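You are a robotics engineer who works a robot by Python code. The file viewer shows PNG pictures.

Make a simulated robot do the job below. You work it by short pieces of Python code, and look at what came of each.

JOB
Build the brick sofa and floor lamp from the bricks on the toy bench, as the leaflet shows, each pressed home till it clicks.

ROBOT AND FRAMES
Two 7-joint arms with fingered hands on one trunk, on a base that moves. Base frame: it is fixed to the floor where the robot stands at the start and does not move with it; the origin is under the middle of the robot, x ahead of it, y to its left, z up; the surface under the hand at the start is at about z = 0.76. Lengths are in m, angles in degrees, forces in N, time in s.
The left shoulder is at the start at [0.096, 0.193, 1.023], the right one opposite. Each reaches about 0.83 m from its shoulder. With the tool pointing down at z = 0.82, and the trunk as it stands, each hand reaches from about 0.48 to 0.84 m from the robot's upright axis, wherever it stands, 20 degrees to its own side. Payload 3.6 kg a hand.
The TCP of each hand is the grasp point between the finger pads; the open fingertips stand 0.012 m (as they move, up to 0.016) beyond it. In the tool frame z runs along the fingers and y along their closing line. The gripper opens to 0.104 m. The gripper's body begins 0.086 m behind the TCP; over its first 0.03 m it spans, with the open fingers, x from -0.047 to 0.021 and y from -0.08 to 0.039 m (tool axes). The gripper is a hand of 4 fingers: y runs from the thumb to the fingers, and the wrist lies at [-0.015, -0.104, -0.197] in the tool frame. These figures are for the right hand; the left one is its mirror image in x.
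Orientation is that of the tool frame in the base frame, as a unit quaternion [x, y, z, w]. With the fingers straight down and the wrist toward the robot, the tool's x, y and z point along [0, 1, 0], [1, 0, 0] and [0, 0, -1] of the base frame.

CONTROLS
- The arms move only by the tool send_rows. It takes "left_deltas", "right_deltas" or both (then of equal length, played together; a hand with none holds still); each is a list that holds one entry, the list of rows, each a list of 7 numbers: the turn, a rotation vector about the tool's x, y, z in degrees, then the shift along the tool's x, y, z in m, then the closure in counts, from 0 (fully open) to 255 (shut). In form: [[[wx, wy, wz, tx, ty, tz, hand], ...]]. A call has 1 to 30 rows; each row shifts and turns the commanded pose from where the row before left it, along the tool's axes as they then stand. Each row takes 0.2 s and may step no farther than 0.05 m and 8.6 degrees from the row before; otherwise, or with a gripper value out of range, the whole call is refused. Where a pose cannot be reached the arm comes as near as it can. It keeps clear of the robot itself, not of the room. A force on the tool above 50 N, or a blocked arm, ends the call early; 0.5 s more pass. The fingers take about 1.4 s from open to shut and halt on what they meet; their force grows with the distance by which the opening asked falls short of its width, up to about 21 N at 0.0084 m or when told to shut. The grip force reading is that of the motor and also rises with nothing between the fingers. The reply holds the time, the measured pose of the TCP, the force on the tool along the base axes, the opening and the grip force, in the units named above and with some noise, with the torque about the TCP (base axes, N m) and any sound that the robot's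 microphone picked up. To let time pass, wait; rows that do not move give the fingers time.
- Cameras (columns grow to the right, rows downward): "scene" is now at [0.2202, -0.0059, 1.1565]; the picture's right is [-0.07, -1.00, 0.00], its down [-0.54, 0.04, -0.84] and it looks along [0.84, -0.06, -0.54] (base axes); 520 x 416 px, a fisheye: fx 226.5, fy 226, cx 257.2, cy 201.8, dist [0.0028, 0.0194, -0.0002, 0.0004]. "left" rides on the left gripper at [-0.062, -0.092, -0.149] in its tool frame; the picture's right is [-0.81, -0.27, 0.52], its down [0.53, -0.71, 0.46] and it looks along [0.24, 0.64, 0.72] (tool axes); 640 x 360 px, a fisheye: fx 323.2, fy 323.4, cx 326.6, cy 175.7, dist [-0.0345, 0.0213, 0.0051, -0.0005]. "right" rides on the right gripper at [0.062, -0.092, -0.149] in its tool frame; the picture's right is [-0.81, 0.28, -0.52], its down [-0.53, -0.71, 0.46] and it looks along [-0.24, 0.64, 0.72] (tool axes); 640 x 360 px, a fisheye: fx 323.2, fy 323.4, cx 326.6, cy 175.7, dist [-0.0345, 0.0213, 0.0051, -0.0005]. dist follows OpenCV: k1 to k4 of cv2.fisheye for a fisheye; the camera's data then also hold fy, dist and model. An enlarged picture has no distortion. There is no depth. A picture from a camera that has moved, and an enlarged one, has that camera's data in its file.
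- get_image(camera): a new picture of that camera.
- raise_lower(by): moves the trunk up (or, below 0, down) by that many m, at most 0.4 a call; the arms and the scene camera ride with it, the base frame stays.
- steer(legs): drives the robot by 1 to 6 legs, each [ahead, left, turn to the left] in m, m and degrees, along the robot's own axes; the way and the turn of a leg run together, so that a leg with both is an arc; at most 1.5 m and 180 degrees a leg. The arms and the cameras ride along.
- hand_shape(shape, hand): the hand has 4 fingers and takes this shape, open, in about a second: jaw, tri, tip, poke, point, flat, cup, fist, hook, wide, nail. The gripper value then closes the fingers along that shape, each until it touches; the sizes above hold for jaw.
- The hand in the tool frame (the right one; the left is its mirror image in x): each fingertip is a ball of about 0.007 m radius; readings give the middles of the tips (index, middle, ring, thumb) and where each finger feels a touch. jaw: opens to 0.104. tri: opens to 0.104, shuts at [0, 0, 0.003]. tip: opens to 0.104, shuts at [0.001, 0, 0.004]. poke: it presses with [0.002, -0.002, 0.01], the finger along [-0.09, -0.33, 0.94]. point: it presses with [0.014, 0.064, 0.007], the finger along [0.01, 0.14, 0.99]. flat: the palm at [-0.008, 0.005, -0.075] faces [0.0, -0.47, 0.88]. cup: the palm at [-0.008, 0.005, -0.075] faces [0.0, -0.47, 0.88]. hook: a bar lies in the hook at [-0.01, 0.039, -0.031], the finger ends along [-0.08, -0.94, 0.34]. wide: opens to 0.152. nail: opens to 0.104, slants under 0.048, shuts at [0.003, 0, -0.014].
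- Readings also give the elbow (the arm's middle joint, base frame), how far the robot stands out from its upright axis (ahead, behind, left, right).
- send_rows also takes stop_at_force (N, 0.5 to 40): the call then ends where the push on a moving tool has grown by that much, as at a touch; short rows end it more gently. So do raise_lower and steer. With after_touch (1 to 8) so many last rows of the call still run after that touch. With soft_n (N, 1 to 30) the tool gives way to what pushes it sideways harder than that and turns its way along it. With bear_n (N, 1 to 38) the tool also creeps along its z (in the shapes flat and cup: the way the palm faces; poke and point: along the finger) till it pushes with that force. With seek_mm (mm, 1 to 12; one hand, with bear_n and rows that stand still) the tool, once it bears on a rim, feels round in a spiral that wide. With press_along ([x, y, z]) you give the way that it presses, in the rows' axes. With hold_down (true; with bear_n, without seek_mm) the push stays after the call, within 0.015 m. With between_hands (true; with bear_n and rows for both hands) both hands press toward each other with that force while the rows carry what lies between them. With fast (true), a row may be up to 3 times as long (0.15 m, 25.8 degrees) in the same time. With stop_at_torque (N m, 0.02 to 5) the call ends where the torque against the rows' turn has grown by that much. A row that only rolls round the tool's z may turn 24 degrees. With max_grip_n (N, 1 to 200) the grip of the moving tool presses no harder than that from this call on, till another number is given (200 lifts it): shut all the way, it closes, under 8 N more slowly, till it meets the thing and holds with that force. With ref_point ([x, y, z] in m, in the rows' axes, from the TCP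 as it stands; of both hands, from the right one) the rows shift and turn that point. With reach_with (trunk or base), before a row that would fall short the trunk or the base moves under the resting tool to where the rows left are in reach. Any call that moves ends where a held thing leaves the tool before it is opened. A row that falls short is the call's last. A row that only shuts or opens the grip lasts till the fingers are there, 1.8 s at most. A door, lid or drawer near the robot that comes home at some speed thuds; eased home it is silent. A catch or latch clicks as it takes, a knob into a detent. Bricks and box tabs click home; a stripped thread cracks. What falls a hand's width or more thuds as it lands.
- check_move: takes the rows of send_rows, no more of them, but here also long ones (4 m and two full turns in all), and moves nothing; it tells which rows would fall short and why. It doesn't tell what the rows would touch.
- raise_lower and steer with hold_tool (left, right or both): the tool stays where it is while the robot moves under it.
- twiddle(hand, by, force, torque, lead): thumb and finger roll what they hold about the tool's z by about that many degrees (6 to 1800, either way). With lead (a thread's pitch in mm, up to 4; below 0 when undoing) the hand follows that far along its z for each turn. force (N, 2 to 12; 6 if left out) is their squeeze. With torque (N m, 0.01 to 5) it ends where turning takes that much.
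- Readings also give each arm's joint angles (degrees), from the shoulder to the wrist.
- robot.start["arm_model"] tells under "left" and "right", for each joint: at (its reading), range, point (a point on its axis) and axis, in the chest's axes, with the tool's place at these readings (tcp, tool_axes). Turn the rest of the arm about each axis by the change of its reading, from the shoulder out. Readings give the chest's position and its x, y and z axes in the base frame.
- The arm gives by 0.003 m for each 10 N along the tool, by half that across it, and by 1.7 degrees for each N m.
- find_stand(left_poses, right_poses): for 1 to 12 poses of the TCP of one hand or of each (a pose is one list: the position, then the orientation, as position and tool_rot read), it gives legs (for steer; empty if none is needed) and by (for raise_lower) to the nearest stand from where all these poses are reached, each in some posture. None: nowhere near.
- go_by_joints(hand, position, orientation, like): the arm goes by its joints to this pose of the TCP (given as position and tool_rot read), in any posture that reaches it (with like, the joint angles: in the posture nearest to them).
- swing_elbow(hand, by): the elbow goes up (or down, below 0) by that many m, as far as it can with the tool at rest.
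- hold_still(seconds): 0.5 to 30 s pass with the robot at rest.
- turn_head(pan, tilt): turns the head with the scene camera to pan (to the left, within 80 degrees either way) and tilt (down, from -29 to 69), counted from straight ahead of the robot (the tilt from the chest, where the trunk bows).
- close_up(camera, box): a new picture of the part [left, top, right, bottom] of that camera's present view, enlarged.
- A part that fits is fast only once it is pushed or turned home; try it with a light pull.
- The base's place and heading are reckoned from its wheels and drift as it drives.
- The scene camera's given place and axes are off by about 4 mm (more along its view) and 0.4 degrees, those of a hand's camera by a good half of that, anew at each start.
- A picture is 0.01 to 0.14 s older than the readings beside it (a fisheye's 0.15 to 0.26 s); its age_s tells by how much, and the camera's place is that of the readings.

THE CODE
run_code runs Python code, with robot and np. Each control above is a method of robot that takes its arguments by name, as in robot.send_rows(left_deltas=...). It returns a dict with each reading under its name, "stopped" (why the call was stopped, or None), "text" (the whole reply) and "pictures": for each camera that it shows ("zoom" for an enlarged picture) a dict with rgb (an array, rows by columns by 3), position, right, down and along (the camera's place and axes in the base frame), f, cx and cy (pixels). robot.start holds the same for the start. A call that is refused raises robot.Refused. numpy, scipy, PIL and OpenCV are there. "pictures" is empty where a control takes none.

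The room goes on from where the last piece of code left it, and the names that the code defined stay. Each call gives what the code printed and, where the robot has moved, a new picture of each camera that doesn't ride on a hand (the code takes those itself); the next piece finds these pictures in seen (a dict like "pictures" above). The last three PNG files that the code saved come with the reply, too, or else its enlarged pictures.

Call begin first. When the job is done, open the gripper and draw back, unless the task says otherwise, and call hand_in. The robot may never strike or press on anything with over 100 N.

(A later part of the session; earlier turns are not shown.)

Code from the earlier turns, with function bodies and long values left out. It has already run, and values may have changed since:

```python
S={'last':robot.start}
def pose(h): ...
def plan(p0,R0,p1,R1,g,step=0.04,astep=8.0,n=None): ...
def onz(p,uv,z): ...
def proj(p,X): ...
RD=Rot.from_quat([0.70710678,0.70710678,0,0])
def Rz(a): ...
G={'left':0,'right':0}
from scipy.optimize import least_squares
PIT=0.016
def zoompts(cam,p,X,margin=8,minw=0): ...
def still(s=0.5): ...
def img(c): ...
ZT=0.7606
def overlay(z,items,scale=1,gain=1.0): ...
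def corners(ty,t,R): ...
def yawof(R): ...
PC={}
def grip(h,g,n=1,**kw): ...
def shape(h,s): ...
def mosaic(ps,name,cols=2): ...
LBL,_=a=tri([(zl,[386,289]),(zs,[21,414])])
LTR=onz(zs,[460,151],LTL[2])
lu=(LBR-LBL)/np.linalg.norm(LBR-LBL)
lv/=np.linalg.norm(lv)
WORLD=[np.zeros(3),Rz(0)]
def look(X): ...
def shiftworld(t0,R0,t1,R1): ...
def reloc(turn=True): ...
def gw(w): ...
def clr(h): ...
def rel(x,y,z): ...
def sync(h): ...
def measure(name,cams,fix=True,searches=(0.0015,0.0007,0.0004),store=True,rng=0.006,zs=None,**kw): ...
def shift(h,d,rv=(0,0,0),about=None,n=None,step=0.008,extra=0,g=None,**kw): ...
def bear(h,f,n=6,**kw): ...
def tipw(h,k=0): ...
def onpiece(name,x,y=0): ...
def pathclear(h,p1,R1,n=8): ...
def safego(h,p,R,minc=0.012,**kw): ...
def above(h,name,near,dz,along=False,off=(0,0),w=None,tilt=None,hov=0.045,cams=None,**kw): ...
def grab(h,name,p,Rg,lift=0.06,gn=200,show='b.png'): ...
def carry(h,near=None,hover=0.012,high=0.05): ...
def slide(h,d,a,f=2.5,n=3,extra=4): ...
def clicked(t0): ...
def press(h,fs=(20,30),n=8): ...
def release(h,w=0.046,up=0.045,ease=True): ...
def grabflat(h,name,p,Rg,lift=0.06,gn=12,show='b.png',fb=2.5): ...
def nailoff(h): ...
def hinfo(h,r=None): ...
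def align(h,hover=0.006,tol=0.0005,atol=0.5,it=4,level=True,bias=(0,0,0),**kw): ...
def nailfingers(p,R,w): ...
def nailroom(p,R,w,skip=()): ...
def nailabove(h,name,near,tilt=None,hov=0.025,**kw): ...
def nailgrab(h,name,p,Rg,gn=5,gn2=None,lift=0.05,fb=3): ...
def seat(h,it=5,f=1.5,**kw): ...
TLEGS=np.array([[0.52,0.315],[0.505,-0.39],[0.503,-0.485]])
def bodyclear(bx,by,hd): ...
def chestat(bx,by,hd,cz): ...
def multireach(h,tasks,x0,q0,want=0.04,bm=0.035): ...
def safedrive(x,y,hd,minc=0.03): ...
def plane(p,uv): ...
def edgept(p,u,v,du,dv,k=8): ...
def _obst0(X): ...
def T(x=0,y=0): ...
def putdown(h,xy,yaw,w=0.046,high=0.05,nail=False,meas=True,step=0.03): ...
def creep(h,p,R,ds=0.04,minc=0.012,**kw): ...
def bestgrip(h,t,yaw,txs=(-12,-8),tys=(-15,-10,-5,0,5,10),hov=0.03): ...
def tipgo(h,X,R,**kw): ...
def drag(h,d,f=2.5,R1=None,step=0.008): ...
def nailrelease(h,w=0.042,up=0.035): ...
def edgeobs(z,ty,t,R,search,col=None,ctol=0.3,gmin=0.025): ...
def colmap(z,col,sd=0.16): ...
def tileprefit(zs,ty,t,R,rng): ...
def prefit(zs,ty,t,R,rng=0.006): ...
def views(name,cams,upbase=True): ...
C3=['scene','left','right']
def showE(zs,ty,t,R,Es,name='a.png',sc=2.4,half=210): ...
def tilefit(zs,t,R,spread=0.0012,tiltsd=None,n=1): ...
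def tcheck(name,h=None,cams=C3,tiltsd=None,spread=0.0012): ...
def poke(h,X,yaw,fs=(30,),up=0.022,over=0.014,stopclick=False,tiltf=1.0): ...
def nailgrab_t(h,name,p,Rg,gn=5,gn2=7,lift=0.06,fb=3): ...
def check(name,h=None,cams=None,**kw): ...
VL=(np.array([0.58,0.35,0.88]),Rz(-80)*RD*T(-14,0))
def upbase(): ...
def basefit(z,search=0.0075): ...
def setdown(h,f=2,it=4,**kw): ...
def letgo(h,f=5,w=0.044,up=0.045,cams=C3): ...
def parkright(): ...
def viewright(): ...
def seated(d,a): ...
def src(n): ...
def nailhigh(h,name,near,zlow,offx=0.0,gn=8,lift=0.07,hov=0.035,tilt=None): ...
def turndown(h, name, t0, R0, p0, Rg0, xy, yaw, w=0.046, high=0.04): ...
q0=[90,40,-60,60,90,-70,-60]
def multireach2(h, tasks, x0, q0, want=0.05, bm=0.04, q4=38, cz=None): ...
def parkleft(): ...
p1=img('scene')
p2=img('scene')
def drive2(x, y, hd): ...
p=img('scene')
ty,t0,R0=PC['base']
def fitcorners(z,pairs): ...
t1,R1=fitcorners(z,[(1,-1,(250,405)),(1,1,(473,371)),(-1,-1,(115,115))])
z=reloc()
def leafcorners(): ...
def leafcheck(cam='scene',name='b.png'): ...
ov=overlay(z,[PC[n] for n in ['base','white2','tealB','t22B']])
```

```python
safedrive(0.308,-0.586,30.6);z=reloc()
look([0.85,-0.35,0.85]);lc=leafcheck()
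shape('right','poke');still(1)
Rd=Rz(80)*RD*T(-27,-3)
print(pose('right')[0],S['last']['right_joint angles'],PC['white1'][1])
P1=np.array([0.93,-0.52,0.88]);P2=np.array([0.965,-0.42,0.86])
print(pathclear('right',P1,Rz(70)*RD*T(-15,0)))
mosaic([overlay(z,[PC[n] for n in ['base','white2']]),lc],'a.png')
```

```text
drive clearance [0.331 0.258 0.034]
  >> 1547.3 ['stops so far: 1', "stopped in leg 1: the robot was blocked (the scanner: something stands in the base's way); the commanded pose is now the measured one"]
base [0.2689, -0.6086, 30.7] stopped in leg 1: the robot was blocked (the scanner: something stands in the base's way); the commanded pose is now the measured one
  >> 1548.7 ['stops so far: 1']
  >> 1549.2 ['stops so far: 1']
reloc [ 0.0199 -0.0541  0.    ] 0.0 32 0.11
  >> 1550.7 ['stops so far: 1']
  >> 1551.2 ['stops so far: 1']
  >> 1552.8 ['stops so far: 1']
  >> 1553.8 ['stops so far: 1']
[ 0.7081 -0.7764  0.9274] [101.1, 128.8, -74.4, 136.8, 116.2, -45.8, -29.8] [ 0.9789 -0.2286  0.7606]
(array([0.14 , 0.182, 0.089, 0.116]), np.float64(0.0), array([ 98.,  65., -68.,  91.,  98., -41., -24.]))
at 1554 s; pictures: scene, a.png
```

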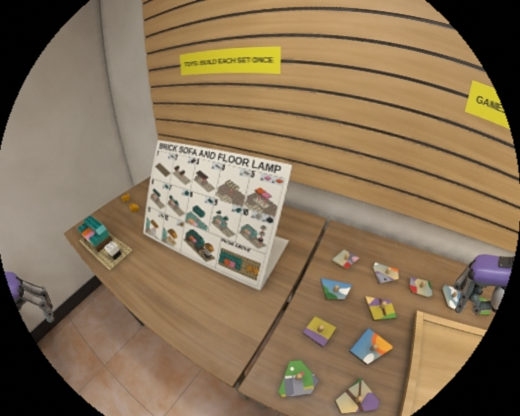

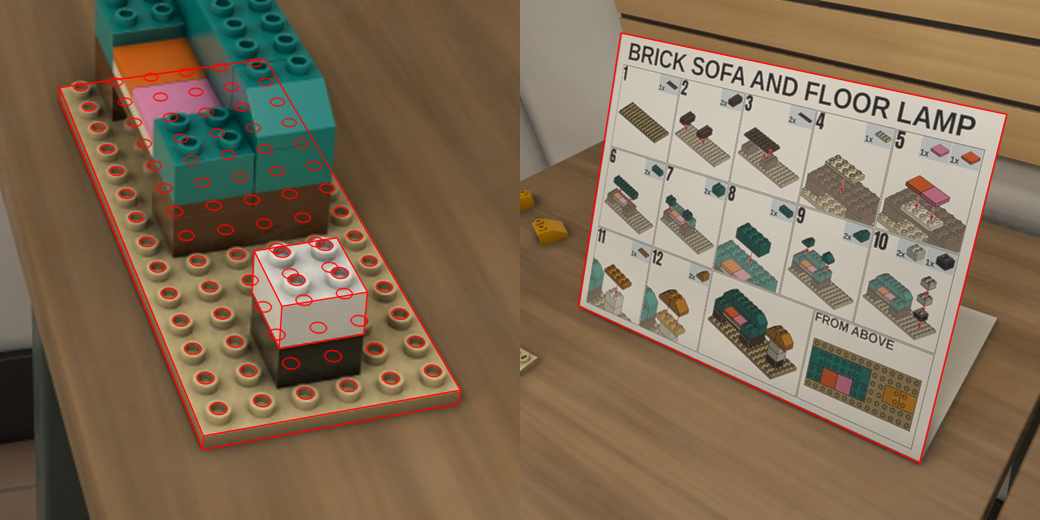

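```python
print(S['last']['text'][:600])
_bodyclear0=bodyclear
def bodyclear(bx,by,hd):
    w=WORLD[1].inv().apply(np.array([bx,by,0])-WORLD[0]);e,k=_bodyclear0(w[0],w[1],hd-yawof(WORLD[1]))
    return e,np.append(k,np.linalg.norm(TLEGS-w[:2],axis=1).min()-0.285+0.04)
print(bodyclear(*S['last']['robot x, y, heading']))
exec(src('multireach2').replace('hi=[0.43,0.25,60]','hi=[0.43,0.25,95]'))
t=PC['white1'][1]
for x0 in ([0.36,-0.14,17],[0.26,-0.62,40],[0.22,-0.5,60],[0.33,-0.73,45]):
    tasks=[(t+[0,0,0.03],(55,115),(-32,-15),(-15,15)),(t+[0,0,0.055],(55,115),(-32,-15),(-15,15)),(np.array([0.955,-0.36,0.779]),(86,88),(-5,0),(-5,5))]
    x=multireach2('right',tasks,x0,q0,q4=33)
```

```text
clock: 1553.8
left_position: [0.3309, -0.1435, 0.9323]
left_tool_rot: [0.702, 0.712, 0.0, -0.001]
left_contact_force: [0.4, -0.5, -0.4]
left_mean force: [-0.2, -0.22, 0.0]
left_wrist_torque: [0.0, 0.02, 0.03]
left_grip_width: 0.0464
left_grasp_force: 0.0
left_shape: tri
left_fingertips: [[-0.0085, 0.0294, 0.0041], [0.0088, 0.0299, 0.0041], [0.0251, -0.007, -0.0555], [-0.0005, -0.0311, 0.003]]
left_joint angles: [90.6, 131.4, -68.7, 137.9, 121.6, -39.3, -33.3]
left_elbow: [-0.0179, -0.2607, 1.21]
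right_position: [0.7081, -0.7764, 0.9274]
right_tool_rot: [0.251, 0.968, 0.002, -0.002]
right_conta
(array([0.234 , 0.0855, 0.3118, 0.095 , 0.135 ]), array([0.221 , 0.1987, 0.1556, 0.1269, 0.0863, 0.0632, 0.0275]))
cost 0.44 stand [ 0.378 -0.149 12.085] [np.float64(0.039), np.float64(0.039)]
   [ 90.  56. -76.  71. 155. -53. -98.  83. -32.   0.] [0.034 0.053 0.046 0.011] elb [ 0.72 -0.52  1.  ] err 0.0002
   [ 91.  58. -75.  74. 153. -52. -93.  83. -32.   1.] [0.031 0.054 0.046 0.036] elb [ 0.72 -0.53  1.01] err 0.0002
   [ 79.  61. -50.  75. 110. -74. -73.  86.  -3.   2.] [0.064 0.05  0.05  0.025] elb [ 0.69 -0.55  1.  ] err 0.0
cost 0.19 stand [ 0.272 -0.639 45.291] [np.float64(0.039), np.float64(0.039)]
   [ 91.  24. -44.  33. 111. -29. -68.  73. -32.   2.] [0.054 0.04  0.053 0.012] elb [ 0.73 -0.61  0.97] err 0.0003
   [ 92.  24. -41.  33. 107. -35. -67.  76. -32.   1.] [0.054 0.046 0.052 0.037] elb [ 0.73 -0.6   0.98] err 0.0001
   [ 95.  39. -55.  48.  93. -58. -46.  86.  -3.   2.] [0.083 0.05  0.05  0.025] elb [ 0.76 -0.67  1.  ] err 0.0
cost 2.17 stand [ 0.191 -0.486 53.009] [np.float64(0.1), np.float64(0.034)]
   [ 74.  48. -24.  42. 116. -42. -81.  74. -31.  -5.] [0.023 0.032 0.061 0.013] elb [ 0.67 -0.54  0.96] err 0.0009
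   [ 77.  50. -27.  42. 117. -45. -79.  76. -31.  -5.] [0.024 0.038 0.059 0.038] elb [ 0.68 -0.54  0.97] err 0.0006
   [ 81.  62. -43.  47. 103. -63. -66.  86.  -1.  -4.] [0.067 0.045 0.067 0.024] elb [ 0.69 -0.59  1.01] err 0.0002
cost 0.19 stand [ 0.272 -0.639 45.29 ] [np.float64(0.039), np.float64(0.039)]
   [ 93.  25. -54.  33. 122. -27. -70.  73. -32.   2.] [0.055 0.04  0.053 0.012] elb [ 0.73 -0.61  0.97] err 0.0003
   [ 95.  26. -51.  33. 118. -32. -69.  76. -32.   1.] [0.055 0.046 0.052 0.037] elb [ 0.74 -0.61  0.98] err 0.0001
   [ 93.  38. -52.  48.  90. -59. -46.  86.  -3.   2.] [0.083 0.05  0.05  0.025] elb [ 0.76 -0.67  0.99] err 0.0
at 1554 s; pictures: none, as the robot has not moved
```

```python
safedrive(0.271,-0.640,30.7,minc=0.025)
b=S['last']['robot x, y, heading'];safedrive(b[0],b[1],45,minc=0.025)
z=reloc();look([0.88,-0.38,0.87]);lc=leafcheck()
print(bodyclear(*S['last']['robot x, y, heading']))
safego('right',[0.88,-0.60,0.90],Rz(70)*RD*T(-10,0),it=0)
creep('right',[0.965,-0.44,0.86],Rz(76)*RD*T(-22,0))
pr=img('right');zr=zoompts('right',pr,corners(*PC['white1']),margin=25)
mosaic([lc,pr['rgb'],overlay(zr,[PC['white1']])],'a.png',3)
```

```text
drive clearance [0.366 0.292 0.028]
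  >> 1555.1 ['stops so far: 1']
base [0.2704, -0.6384, 30.5] None
drive clearance [0.366 0.267 0.04 ]
  >> 1556.5 ['stops so far: 1']
base [0.2733, -0.6394, 45.6] None
  >> 1557.9 ['stops so far: 1']
  >> 1558.4 ['stops so far: 1']
reloc [ 3.4408 -1.6702  0.    ] -0.26 32 0.08
  >> 1560.0 ['stops so far: 1']
  >> 1560.5 ['stops so far: 1']
(array([0.2491, 0.0459, 0.3327, 0.036 , 0.1176]), array([0.2488, 0.1876, 0.189 , 0.1107, 0.1379, 0.0377, 0.0383]))
  >> 1562.1 ['stops so far: 1']
  >> 1562.6 ['stops so far: 1']
  >> 1563.5 ['stops so far: 1']
  >> 1564.0 ['stops so far: 1']
   [ 0.896 -0.568  0.892] [0.154 0.219 0.12  0.129] [ 94.  96. -72. 108. 107. -33. -24.] [0.13, -0.13, 0.0]
  >> 1565.0 ['stops so far: 1']
  >> 1565.5 ['stops so far: 1']
   [ 0.912 -0.536  0.882] [0.137 0.19  0.105 0.118] [ 94.  90. -71. 103. 108. -31. -26.] [-0.03, -0.05, 0.04]
  >> 1566.6 ['stops so far: 1']
  >> 1567.1 ['stops so far: 1']
   [ 0.931 -0.503  0.876] [0.126 0.162 0.089 0.11 ] [ 93.  83. -70.  96. 111. -30. -32.] [0.41, 0.26, 0.16]
  >> 1568.0 ['stops so far: 1']
  >> 1568.5 ['stops so far: 1']
   [ 0.948 -0.473  0.869] [0.125 0.138 0.072 0.102] [ 98.  77. -74.  89. 115. -29. -36.] [-0.16, 0.23, -0.27]
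  >> 1569.5 ['stops so far: 1']
  >> 1570.0 ['stops so far: 1']
   [ 0.965 -0.44   0.86 ] [0.123 0.115 0.059 0.088] [ 94.  69. -71.  81. 119. -29. -45.] [-0.19, 0.02, -0.19]
at 1570 s; pictures: scene, a.png
```

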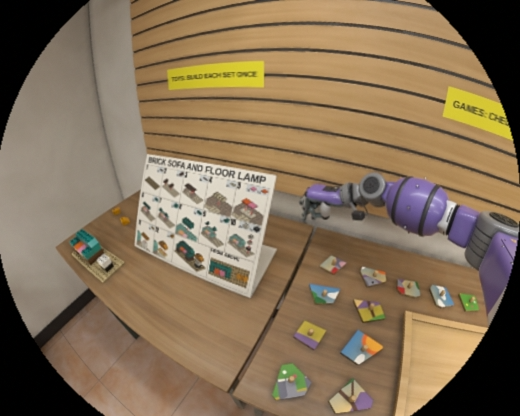

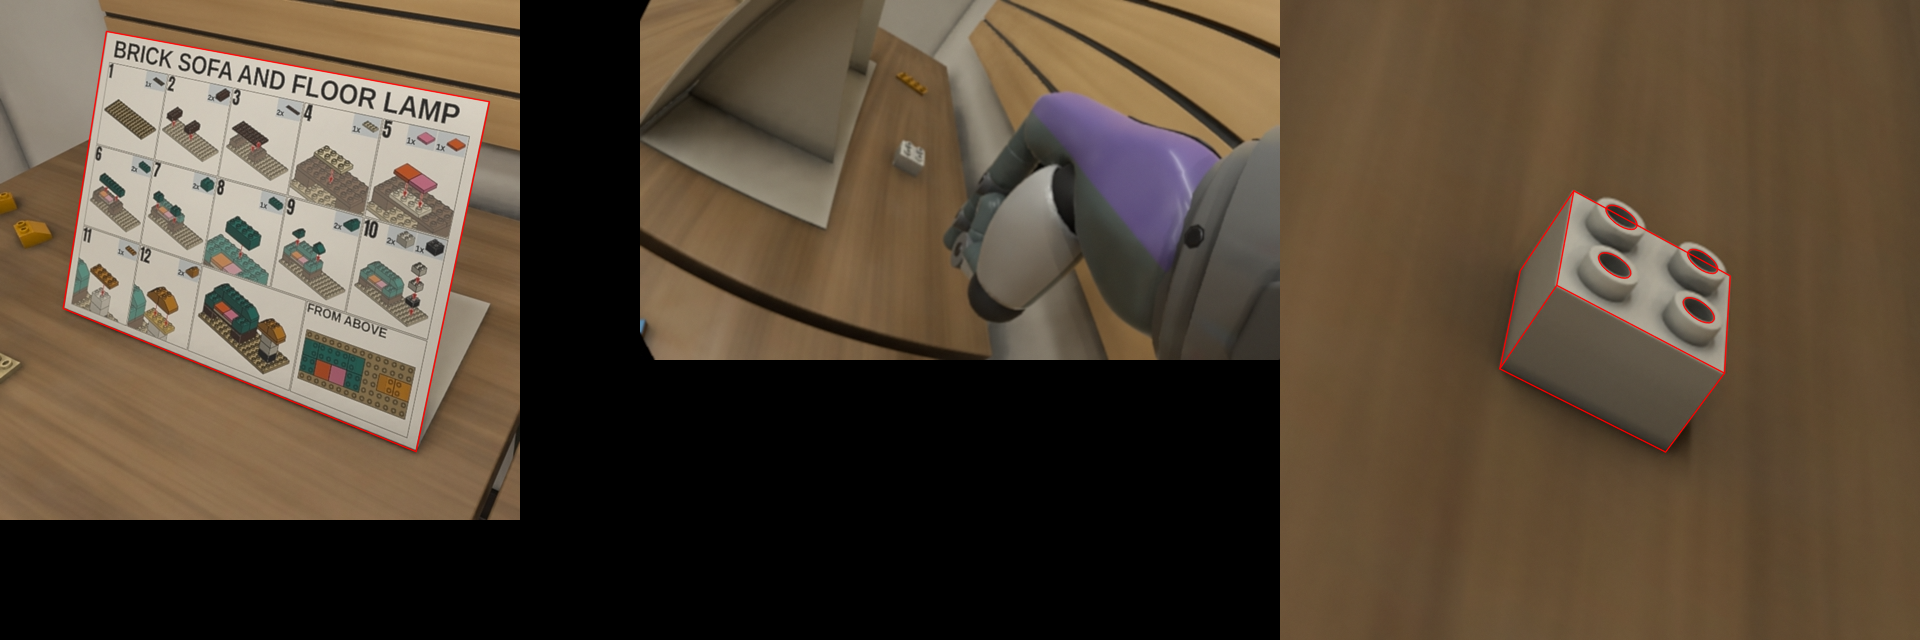

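```python
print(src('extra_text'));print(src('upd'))
zs,m=measure('white1',['right'])
t=PC['white1'][1];top=t+[0,0,0.0192]
best=[]
for yw in (70,74,78,82):
    for tx in (-26,-30):
        for ty_ in (-4,0,4):
            R=Rz(yw)*RD*T(tx,ty_);c,e,q=pathclear('right',tipgo('right',top+[0,0,0.025],R),R);c2,e2,q2=pathclear('right',tipgo('right',top+[0,0,0.005],R),R);best.append((np.minimum(c,c2)[:3].min(),yw,tx,ty_,np.minimum(c,c2),q2,max(e,e2)))
best.sort(key=lambda a:-a[0])
for b in best[:12]: print(b)
```

```text
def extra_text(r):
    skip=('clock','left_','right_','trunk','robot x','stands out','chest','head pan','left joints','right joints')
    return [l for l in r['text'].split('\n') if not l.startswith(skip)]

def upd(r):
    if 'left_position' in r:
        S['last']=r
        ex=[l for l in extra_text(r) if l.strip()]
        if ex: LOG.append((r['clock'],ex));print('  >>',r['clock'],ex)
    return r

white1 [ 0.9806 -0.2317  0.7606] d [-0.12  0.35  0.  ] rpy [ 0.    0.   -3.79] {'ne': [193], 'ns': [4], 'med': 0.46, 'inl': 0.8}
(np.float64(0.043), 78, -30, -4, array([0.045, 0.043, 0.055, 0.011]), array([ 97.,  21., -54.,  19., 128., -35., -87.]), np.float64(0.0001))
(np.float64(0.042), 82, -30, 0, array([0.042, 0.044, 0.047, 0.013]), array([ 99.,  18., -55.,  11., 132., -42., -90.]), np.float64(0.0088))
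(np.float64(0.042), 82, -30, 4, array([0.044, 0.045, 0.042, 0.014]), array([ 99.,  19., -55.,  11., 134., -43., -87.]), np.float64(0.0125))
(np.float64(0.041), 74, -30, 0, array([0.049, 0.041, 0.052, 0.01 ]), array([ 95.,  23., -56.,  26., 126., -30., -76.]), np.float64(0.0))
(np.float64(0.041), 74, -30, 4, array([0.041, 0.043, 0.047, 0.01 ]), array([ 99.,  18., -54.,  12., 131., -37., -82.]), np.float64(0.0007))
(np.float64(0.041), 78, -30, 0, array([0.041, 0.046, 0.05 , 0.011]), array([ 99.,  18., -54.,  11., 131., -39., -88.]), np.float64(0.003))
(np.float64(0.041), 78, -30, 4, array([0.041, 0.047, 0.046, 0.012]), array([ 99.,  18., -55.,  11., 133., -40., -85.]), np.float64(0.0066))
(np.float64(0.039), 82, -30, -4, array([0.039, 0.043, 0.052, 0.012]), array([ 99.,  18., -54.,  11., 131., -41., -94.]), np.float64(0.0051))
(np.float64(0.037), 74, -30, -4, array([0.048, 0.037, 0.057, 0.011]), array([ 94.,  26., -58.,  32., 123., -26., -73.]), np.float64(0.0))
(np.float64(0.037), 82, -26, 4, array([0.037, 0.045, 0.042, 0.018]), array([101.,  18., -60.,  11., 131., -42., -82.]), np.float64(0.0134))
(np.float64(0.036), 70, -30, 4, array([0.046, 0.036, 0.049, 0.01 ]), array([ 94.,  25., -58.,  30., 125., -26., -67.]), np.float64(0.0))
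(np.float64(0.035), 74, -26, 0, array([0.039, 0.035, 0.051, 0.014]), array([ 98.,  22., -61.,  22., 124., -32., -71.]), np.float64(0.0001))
at 1570 s; pictures: 3697_zoom.png
```

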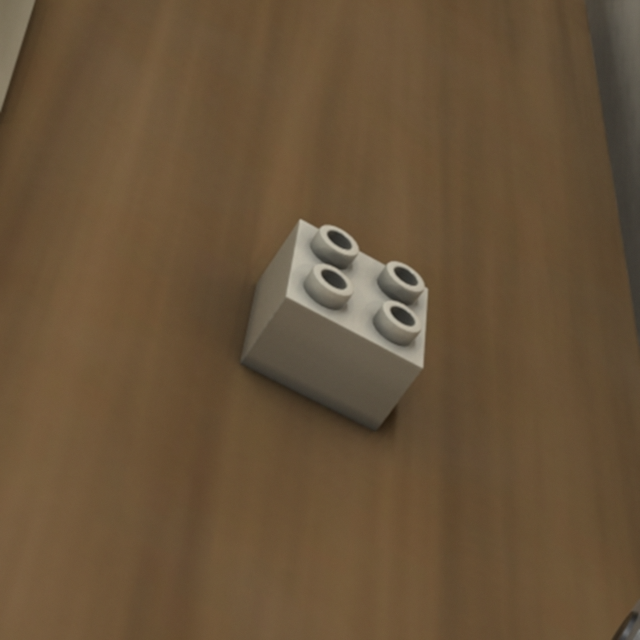

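```python
def extra_text(r):
    skip=('clock','left_','right_','trunk','robot x','stands out','chest','head pan','left joints','right joints')
    return [l for l in r['text'].split('\n') if not l.startswith(skip) and l.strip()!='stops so far: 1']
Rd=Rz(73)*RD*T(-30,-4)
ph=tipgo('right',top+[0,0,0.03],Rd)
print(robot.check_move(right_deltas=[plan(*pose('right'),tipgo('right',top,Rd),Rd,G['right'])[:30]])['text'])
creep('right',ph,Rd)
zs,m=measure('white1',['right']);pr=img('right');ps=img('scene')
mosaic([ps['rgb'],pr['rgb'],overlay(zs[0],[m])],'a.png',3);print(tipw('right'),S['last']['right_fingertips'])
```

```text
every row is in reach
right fingertips at the last pose, as now bent (base frame): [[0.979, -0.231, 0.782], [0.98, -0.261, 0.824], [0.993, -0.272, 0.83], [0.967, -0.253, 0.818]]
   [ 0.967 -0.406  0.854] [0.115 0.091 0.059 0.081] [ 95.  64. -72.  77. 116. -27. -43.] [-0.03, -0.58, 0.24]
   [ 0.972 -0.371  0.842] [0.098 0.075 0.058 0.07 ] [ 96.  58. -72.  73. 113. -24. -42.] [0.2, 0.03, -0.01]
   [ 0.974 -0.337  0.838] [0.072 0.066 0.058 0.064] [ 98.  53. -75.  68. 113. -22. -42.] [-0.08, 0.12, -0.14]
   [ 0.976 -0.303  0.827] [0.052 0.056 0.058 0.053] [ 97.  47. -73.  62. 113. -20. -45.] [0.16, -0.15, 0.36]
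   [ 0.981 -0.269  0.823] [0.042 0.045 0.057 0.047] [ 97.  39. -70.  53. 113. -21. -49.] [0.19, -0.04, -0.04]
   [ 0.982 -0.232  0.813] [0.047 0.035 0.058 0.034] [ 96.  30. -64.  42. 115. -21. -59.] [0.46, 0.14, -0.12]
white1 [ 0.9796 -0.2334  0.7606] d [-0.99 -1.72  0.  ] rpy [ 0.    0.   -3.92] {'ne': [192], 'ns': [4], 'med': 0.97, 'inl': 0.51}
[ 0.9804 -0.2298  0.8099] [[0.0029, 0.0, 0.0033], [-0.009, -0.0044, -0.0472], [-0.0243, -0.0068, -0.0542], [0.0061, -0.0027, -0.0412]]
at 1579 s; pictures: scene, a.png
```

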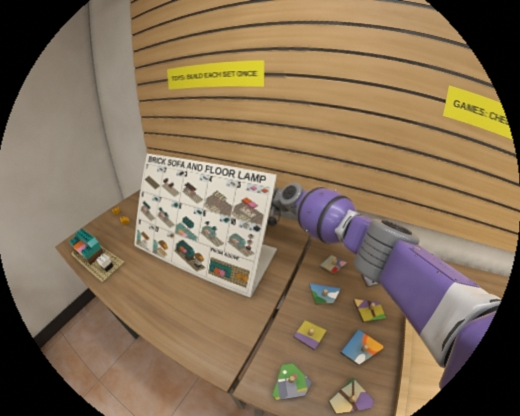

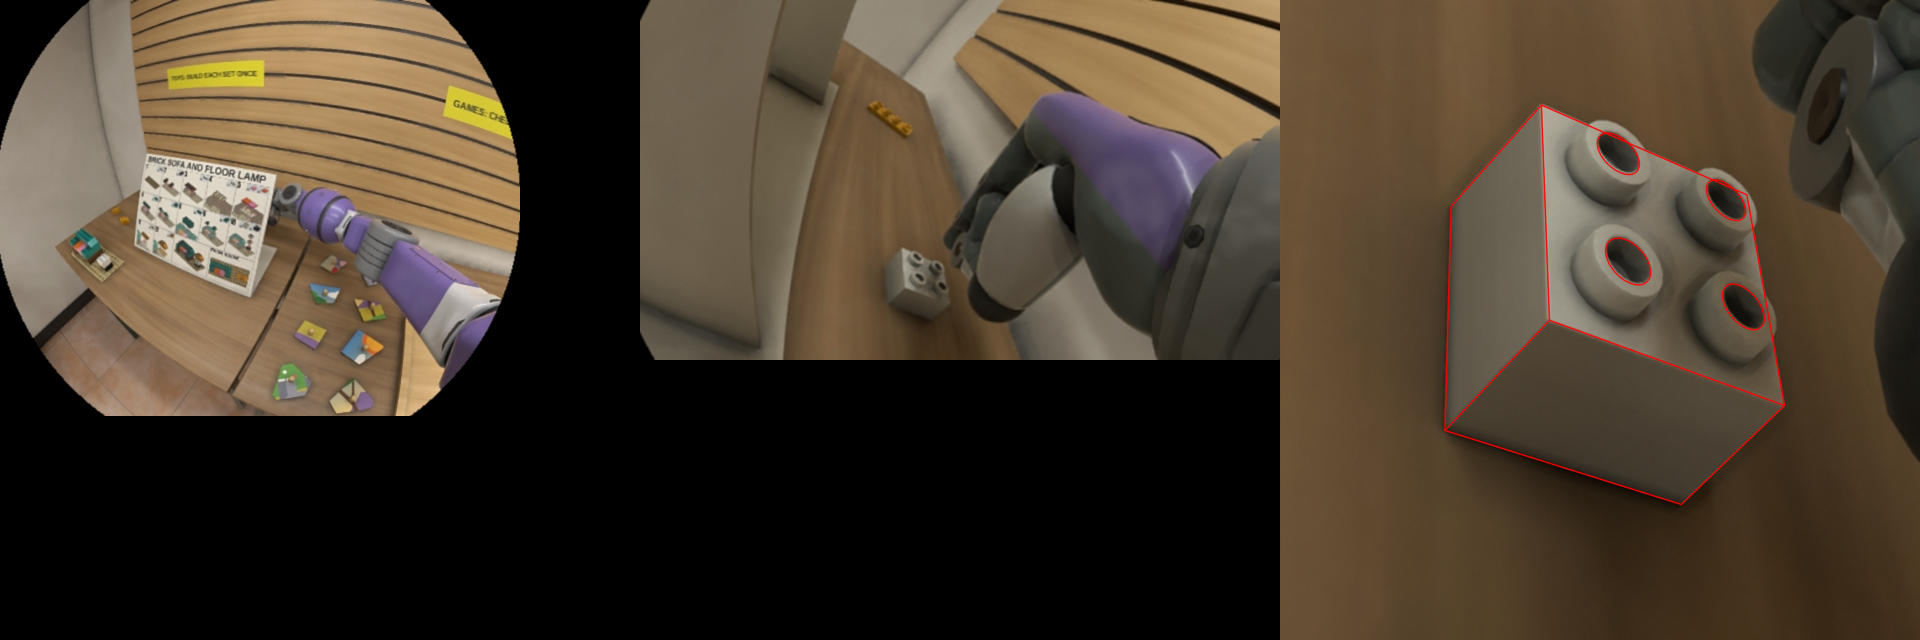

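```python
t=PC['white1'][1];top=t+[0,0.0005,0.0192]
safego('right',tipgo('right',top+[0,0,0.018],Rd),Rd,step=0.008,it=1)
bear('right',2.5,n=12);print(((tipw('right')-top)*1000).round(1))
tp0=tipw('right');drag('right',[0,-0.03,0])
PC['white1'][1]=t+np.append((tipw('right')-tp0)[:2],0)
zs,m=measure('white1',['right']);mosaic([overlay(zs[0],[m])],'a.png')
```

```text
bear 2.5 moved [  0.1  -1.  -11.1] F [0.5, -0.3, 1.8] T [0.02, 0.04, 0.03] None
[ 1.2 -0.8  6.9]
drag [ 0.9815 -0.2609  0.7856] [-0.6, 0.2, 2.8] None [0.062 0.042 0.057 0.009]
white1 [ 0.9798 -0.26    0.7606] d [-0.54  0.58  0.  ] rpy [ 0.    0.   -1.72] {'ne': [137], 'ns': [2], 'med': 0.29, 'inl': 0.72}
at 1585 s; pictures: scene, a.png
```

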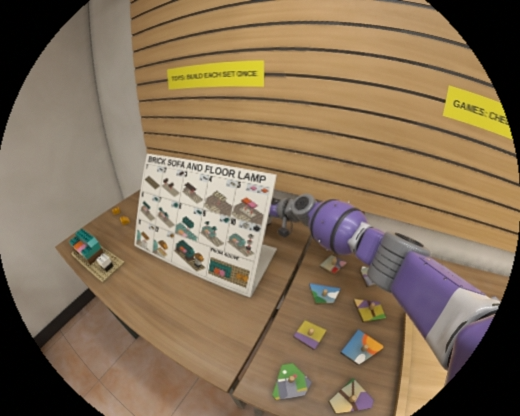

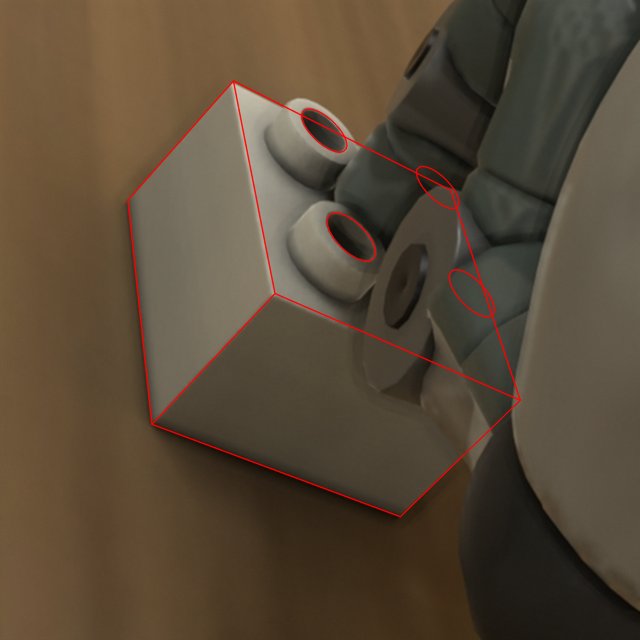

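```python
ps=img('scene')
for uv in ((303,244),(272,313),(232,389)): print(onz(ps,uv,ZT).round(3))
for k in range(2):
    t=PC['white1'][1].copy();tp0=tipw('right');drag('right',[-0.004,-0.053,0])
    PC['white1'][1]=t+np.append((tipw('right')-tp0)[:2],0)
    zs,m=measure('white1',['right'])
mosaic([overlay(zs[0],[m])],'a.png')
```

```text
[ 0.958 -0.446  0.761]
[ 0.695 -0.444  0.761]
[ 0.495 -0.442  0.761]
drag [ 0.9744 -0.3198  0.7853] [-0.8, -1.1, 4.4] None [0.081 0.059 0.06  0.009]
white1 [ 0.9745 -0.3179  0.7606] d [1.73 1.01 0.  ] rpy [ 0.    0.   -3.67] {'ne': [158], 'ns': [2], 'med': 0.59, 'inl': 0.64}
drag [ 0.9728 -0.3682  0.7842] [0.9, 1.4, 2.7] None [0.119 0.077 0.061 0.009]
white1 [ 0.9732 -0.3671  0.7606] d [ 0.37 -0.81  0.  ] rpy [ 0.    0.   -4.29] {'ne': [140], 'ns': [2], 'med': 0.38, 'inl': 0.65}
at 1589 s; pictures: scene, a.png
```

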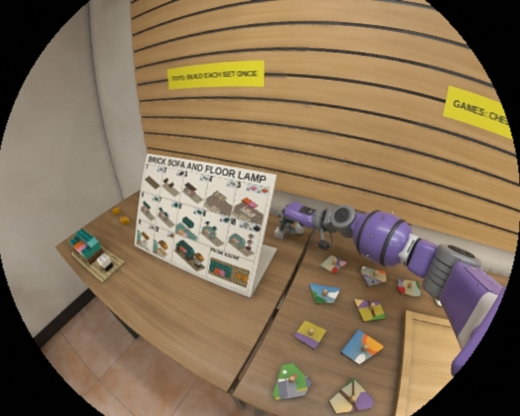

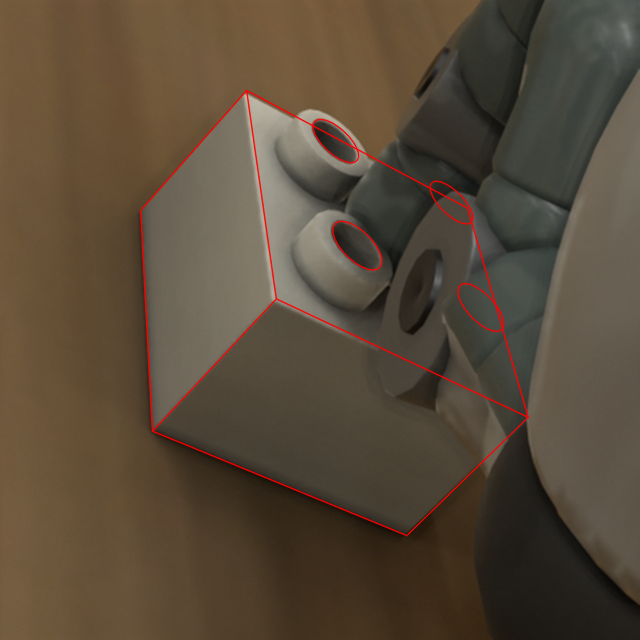

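```python
shift('right',[0,0,0.012],step=0.006);shift('right',[0,0,0.035],step=0.015);still()
zs,m=measure('white1',['right']);t=PC['white1'][1]
creep('right',t+[-0.003,-0.015,0.085],Rz(85)*RD*T(-2,0),ds=0.05)
shape('right','tri');grip('right',gw(0.05),max_grip_n=200);still()
print(pathclear('right',t+[0,0,0.018],Rz(86)*RD*T(-2,0)))
p,Rg=above('right','white1',86,0.0185,tilt=T(-2,0),hov=0.045)
```

```text
white1 [ 0.9706 -0.3714  0.7606] d [-2.61 -4.3   0.  ] rpy [ 0.    0.   -4.01] {'ne': [198], 'ns': [4], 'med': 0.35, 'inl': 0.66}
   [ 0.971 -0.376  0.838] [0.102 0.074 0.058 0.067] [ 93.  57. -65.  72. 105. -31. -40.] [-0.02, 0.11, 0.16]
   [ 0.969 -0.382  0.841] [0.094 0.073 0.053 0.081] [101.  54. -71.  66. 104. -44. -38.] [0.2, 0.18, -0.06]
   [ 0.969 -0.384  0.845] [0.082 0.068 0.045 0.093] [107.  48. -72.  56. 102. -57. -41.] [0.0, -0.16, -0.1]
(array([0.083, 0.064, 0.042, 0.025]), np.float64(0.0), array([101.,  41., -71.,  44., 105., -53., -50.]))
room {'white1': 8.9, 'yplate': 335.6, 'base': 467.3}
white1 [ 0.9701 -0.3714  0.7606] d [-0.47 -0.04  0.  ] rpy [ 0.    0.   -4.04] {'ne': [175], 'ns': [4], 'med': 0.44, 'inl': 0.87}
[105.3, 44.0, -71.7, 50.3, 102.8, -56.6, -44.5] [0.078 0.065 0.042 0.072]
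at 1601 s; pictures: scene, a.png
```

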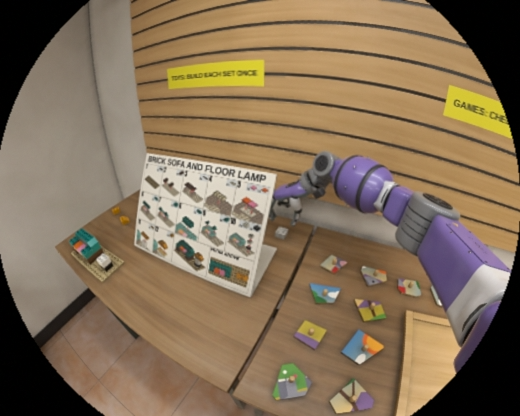

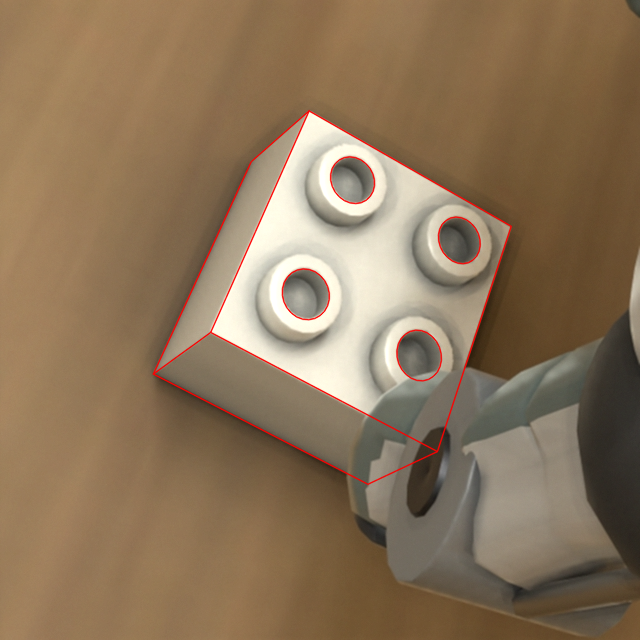

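```python
zs=grab('right','white1',p-[0,0,0.001],Rg,lift=0.06)
assert S['last']['right_grip_width']>0.02
creep('right',[0.93,-0.52,0.88],Rz(75)*RD,ds=0.06)
safego('right',[0.78,-0.62,0.91],Rz(70)*RD,it=0,step=0.03);print(clr('right'));hinfo('right')
```

```text
at [-0.6  1.5 -0.6] [-0.7, -0.8, 0.0]
w 0.025 20.9 [0.22, -0.01, 0.22] [[0.0094, 0.0139, 0.0038], [-0.0087, 0.0153, 0.003], None, [-0.0002, -0.0178, 0.0025]]
white1 [ 0.9703 -0.3724  0.8182] d [-0.73  2.96 -0.63] rpy [ 0.5   0.24 -3.73] {'ne': [126], 'ns': [2], 'med': 0.21, 'inl': 0.79}
 in hand [ 0.32 -1.53 17.46] [ -1.45   0.29 -89.61]
   [ 0.956 -0.421  0.852] [0.103 0.085 0.06  0.097] [104.  57. -72.  69.  99. -56. -32.] [-0.17, -0.01, -0.14]
   [ 0.945 -0.471  0.865] [0.114 0.126 0.071 0.11 ] [105.  67. -74.  81.  98. -54. -25.] [-0.04, 0.04, -0.4]
   [ 0.929 -0.52   0.879] [0.133 0.169 0.085 0.124] [104.  77. -73.  92.  97. -54. -20.] [-0.1, 0.18, 0.28]
[0.183 0.263 0.229 0.155]
 w 0.0251 gf 21.3 F [0.0, -0.35, -0.12] tips [[0.0089, 0.0175, 0.0044], [-0.0078, 0.0185, 0.003], [-0.0252, -0.0038, -0.0647], [0.0009, -0.0227, 0.0033]] touch [[0.0087, 0.0132, 0.0031], [-0.0075, 0.014, 0.0039], None, [0.0004, -0.017, 0.0032]]
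at 1619 s; pictures: scene, b.png
```

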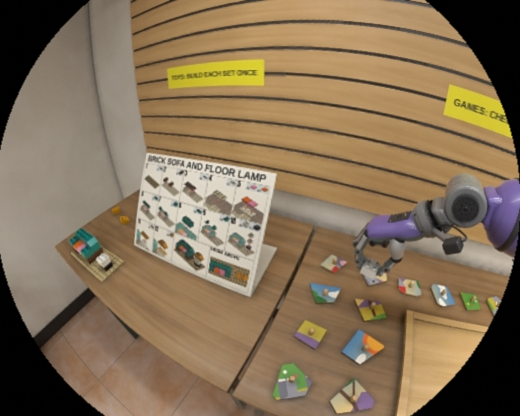

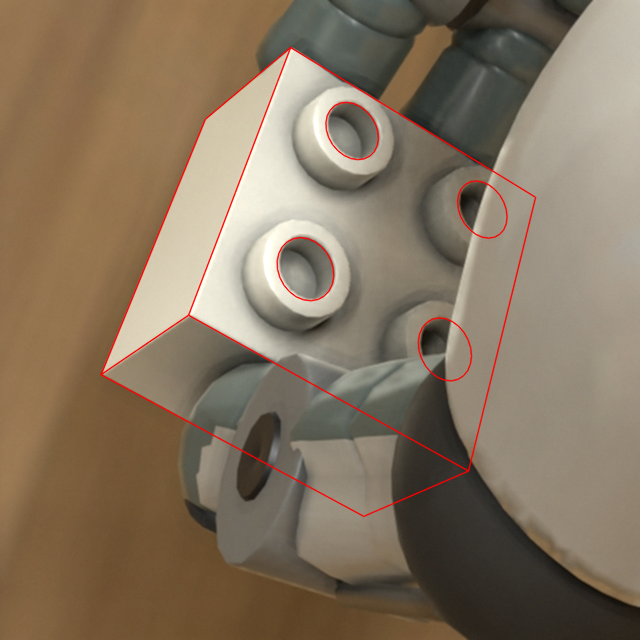

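```python
safego('right',rel(0.31,-0.36,0.93),Rz(75)*RD,it=0,step=0.03)
safedrive(0.10,-0.64,45.6)
b=S['last']['robot x, y, heading'];safedrive(b[0],b[1],0)
b=S['last']['robot x, y, heading'];safedrive(0.08,0.0,0)
look(PC['base'][1]);p=img('scene');z=zoompts('scene',p,corners(*PC['base']),margin=14)
mosaic([overlay(z,[PC[n] for n in ['base','white2','tealB','t22B']])],'a.png');hinfo('right')
```

```text
drive clearance [0.474 0.24  0.036]
base [0.1023, -0.64, 45.4] None
drive clearance [0.321 0.304 0.146]
base [0.1002, -0.6378, 1.0] None
drive clearance [0.327 0.32  0.163]
base [0.0885, 0.0008, -0.4] None
 w 0.0251 gf 21.7 F [0.02, -0.18, 0.2] tips [[0.0089, 0.0175, 0.0044], [-0.0085, 0.0187, 0.0027], [-0.0252, -0.0038, -0.0647], [0.0009, -0.0227, 0.0033]] touch [[0.0095, 0.014, 0.0038], [-0.0079, 0.0143, 0.0033], None, [0.0001, -0.0161, 0.0027]]
at 1633 s; pictures: scene, a.png
```

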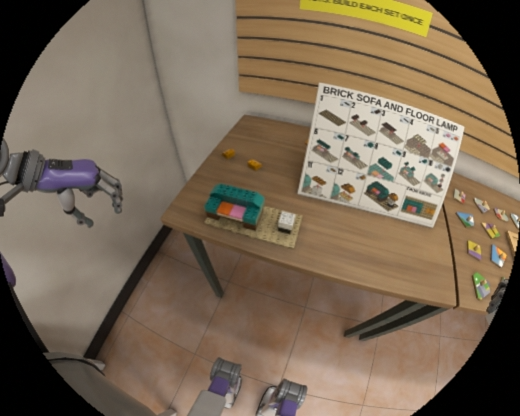

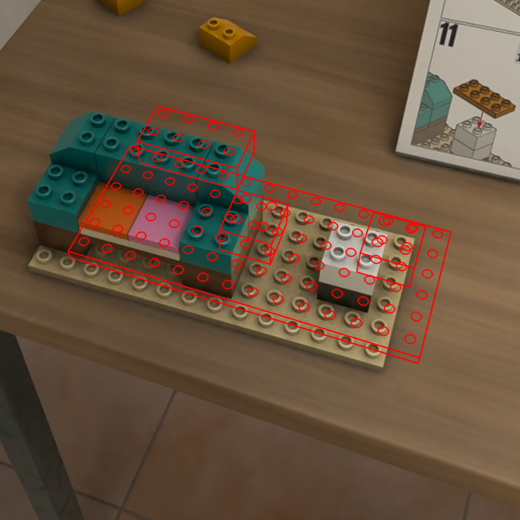

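```python
ty,t0,R0=PC['base'];t0=t0.copy()
t1,R1=fitcorners(z,[(1,-1,(383,362)),(1,1,(414,234)),(-1,-1,(29,263))])
shiftworld(t0,R0,t1,R1);z=reloc()
ov=overlay(z,[PC[n] for n in ['base','white2','tealB','t22B']])
mosaic([ov,leafcheck()],'a.png');print(WORLD[0],yawof(WORLD[1]),PC['base'][1],yawof(PC['base'][2]))
```

```text
[  0.5784   0.1455 -88.5788] [ 0.4  0.2  0.4 -0.3 -0.8 -0.3]
reloc [-2.5918 -0.8133  0.    ] -0.34 36 0.06
[0.0047 0.0035 0.    ] 0.7660696898913671 [0.5758 0.1447 0.7606] -88.91809660406241
at 1635 s; pictures: scene, a.png
```

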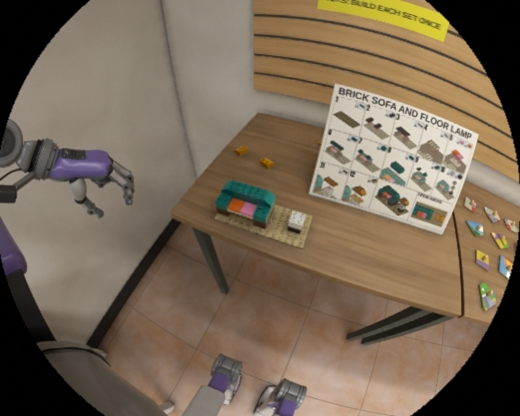

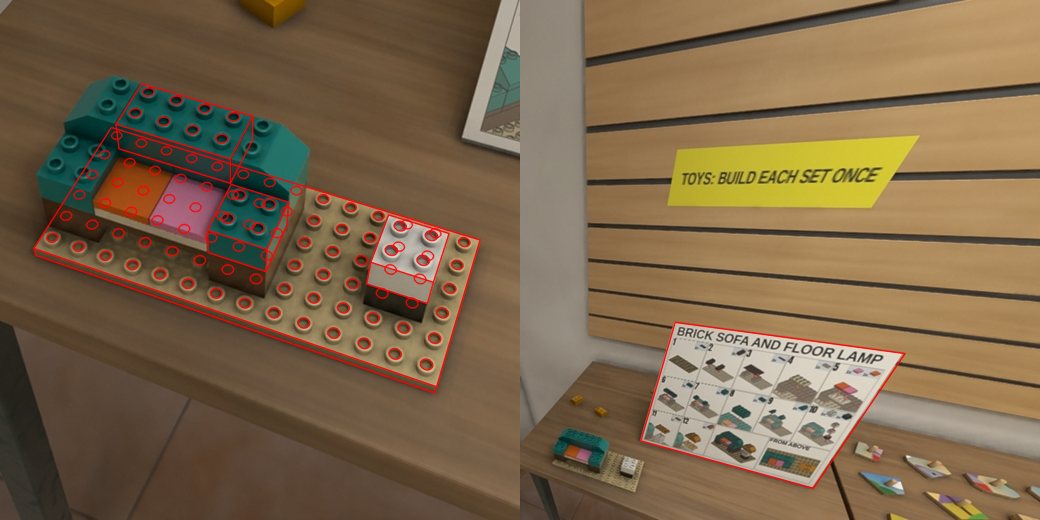

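```python
safego('left',[0.50,0.34,0.92],Rz(-50)*RD,it=0)
VL2=(np.array([0.58,0.28,0.90]),VL[1]);safego('left',*VL2,it=0)
sync('right');near=yawof(PC['white1'][2])-yawof(pose('right')[1]*RD.inv());print(near)
safego('right',[0.52,-0.15,0.92],Rz(15)*RD,it=0,step=0.03)
carry('right',near=-90,hover=0.012,high=0.05)
d,a=align('right',hover=0.007,it=3,cams=C3,tol=0.0006)
```

```text
-89.61011159787816
Traceback (most recent call last):
  File "code191", line 4, in <module>
    safego('right',[0.52,-0.15,0.92],Rz(15)*RD,it=0,step=0.03)
    ~~~~~~^^^^^^^^^^^^^^^^^^^^^^^^^^^^^^^^^^^^^^^^^^^^^^^^^^^^
  File "code56", line 10, in safego
    if c[:3].min()<minc or not t.startswith('every'): raise RuntimeError(f'unsafe {c} {e} {q} {t}')
                                                      ^^^^^^^^^^^^^^^^^^^^^^^^^^^^^^^^^^^^^^^^^^^^^
RuntimeError: unsafe [0.192 0.211 0.492 0.165] 0.0053 [104.  63. -66. 141.  58. -82.  60.] right hand would fall short: row 3, 4, 5, 6 (row 3: joint 4 at its end (1 is at the shoulder); short by 0.02 m and 1.0 degrees; another posture of the arm reaches the last pose; with reach_with the robot looks for a place from which the rows are in reach)
right fingertips at the last pose, as now bent (base frame): [[0.536, -0.137, 0.916], [0.541, -0.154, 0.917], [0.523, -0.175, 0.985], [0.499, -0.155, 0.917]]
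at 1639 s; pictures: scene
```

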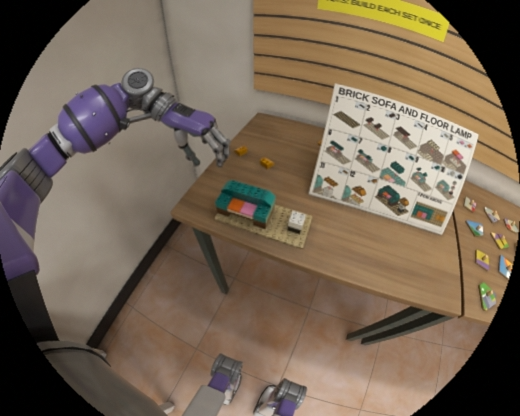

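```python
safego('right',[0.52,-0.28,0.91],Rz(45)*RD,it=0,step=0.03)
safego('right',[0.57,-0.08,0.90],Rz(25)*RD,it=0,step=0.03)
carry('right',near=-90,hover=0.012,high=0.05)
d,a=align('right',hover=0.007,it=3,cams=C3,tol=0.0006)
```

```text
[104.5, 14.2, -86.5, 110.0, 34.7, -96.1, 89.5] [0.094 0.164 0.439 0.079]
white1 off target mm [-1.62 -0.86 11.79] deg [ 0.04  0.03 -0.22] {'ne': [111, 161, 122], 'ns': [1, 4, 2], 'med': 0.32, 'inl': 0.72}
white1 off target mm [0.44 0.36 7.64] deg [-0.49  0.2  -2.05] {'ne': [137, 162, 129], 'ns': [0, 4, 2], 'med': 0.4, 'inl': 0.73}
white1 off target mm [0.59 0.1  7.74] deg [-0.55  0.22  0.33] {'ne': [108, 159, 124], 'ns': [0, 4, 2], 'med': 0.33, 'inl': 0.78}
at 1649 s; pictures: scene, a.png
```

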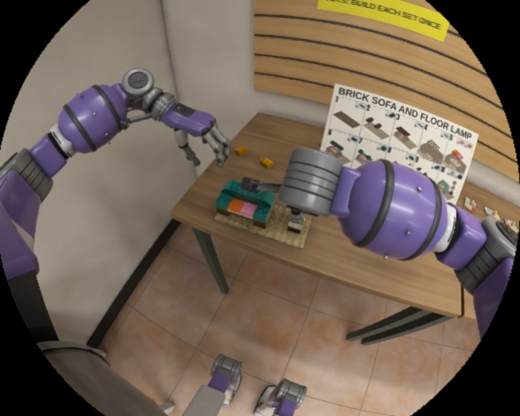

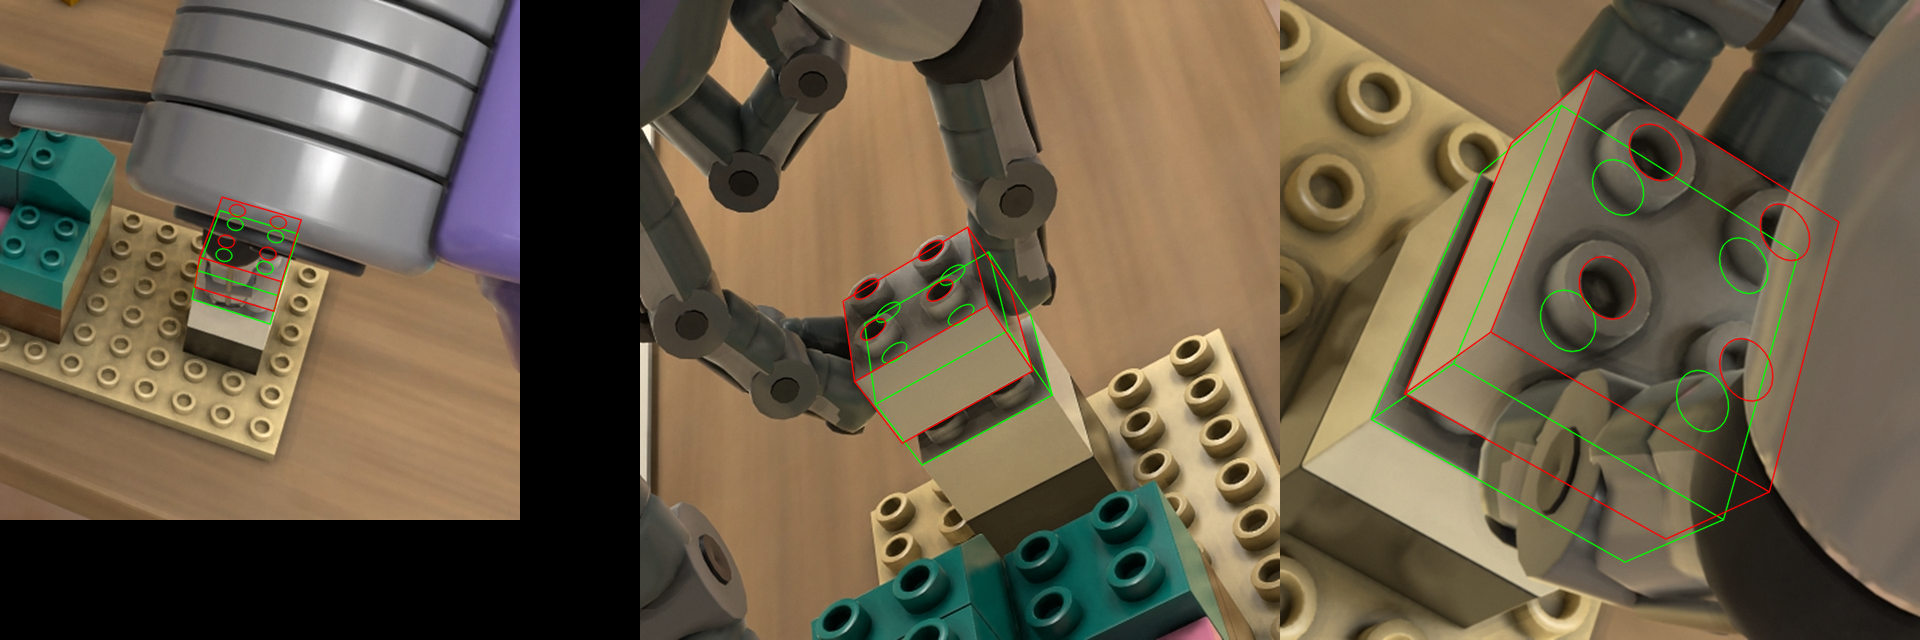

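```python
ok=setdown('right',f=2,cams=C3)
if ok:
    t0=S['last']['clock']
    for f in (8,15,19):
        bear('right',f,n=8);d,a,zs=check('white1','right',cams=C3)
        if clicked(t0) or np.linalg.norm(a[:2])>5 or d[2]<0.0004: break
```

```text
bear 2 moved [-0.2  0.7 -4.3] F [0.2, 0.7, 0.4] T [0.01, -0.01, 0.02] None
white1 off target mm [-0.07  0.11  3.41] deg [-0.48  0.05  0.07] {'ne': [83, 166, 124], 'ns': [0, 4, 2], 'med': 0.27, 'inl': 0.81}
seated True
bear 8 moved [ 0.2 -0.6 -0.8] F [-0.6, 0.1, 8.3] T [-0.03, 0.02, -0.04] None
white1 off target mm [-0.14  0.18  3.03] deg [-1.53  0.07  0.06] {'ne': [100, 165, 125], 'ns': [0, 4, 2], 'med': 0.27, 'inl': 0.78}
  >> 1655.8 ['heard: click']
bear 15 moved [-0.4  0.6 -5.3] F [-0.3, -1.6, 14.2] T [0.04, 0.01, -0.05] None
white1 off target mm [-0.26  0.08  0.29] deg [-0.74  0.23  0.05] {'ne': [80, 173, 125], 'ns': [0, 4, 2], 'med': 0.51, 'inl': 0.71}
at 1656 s; pictures: scene, a.png
```

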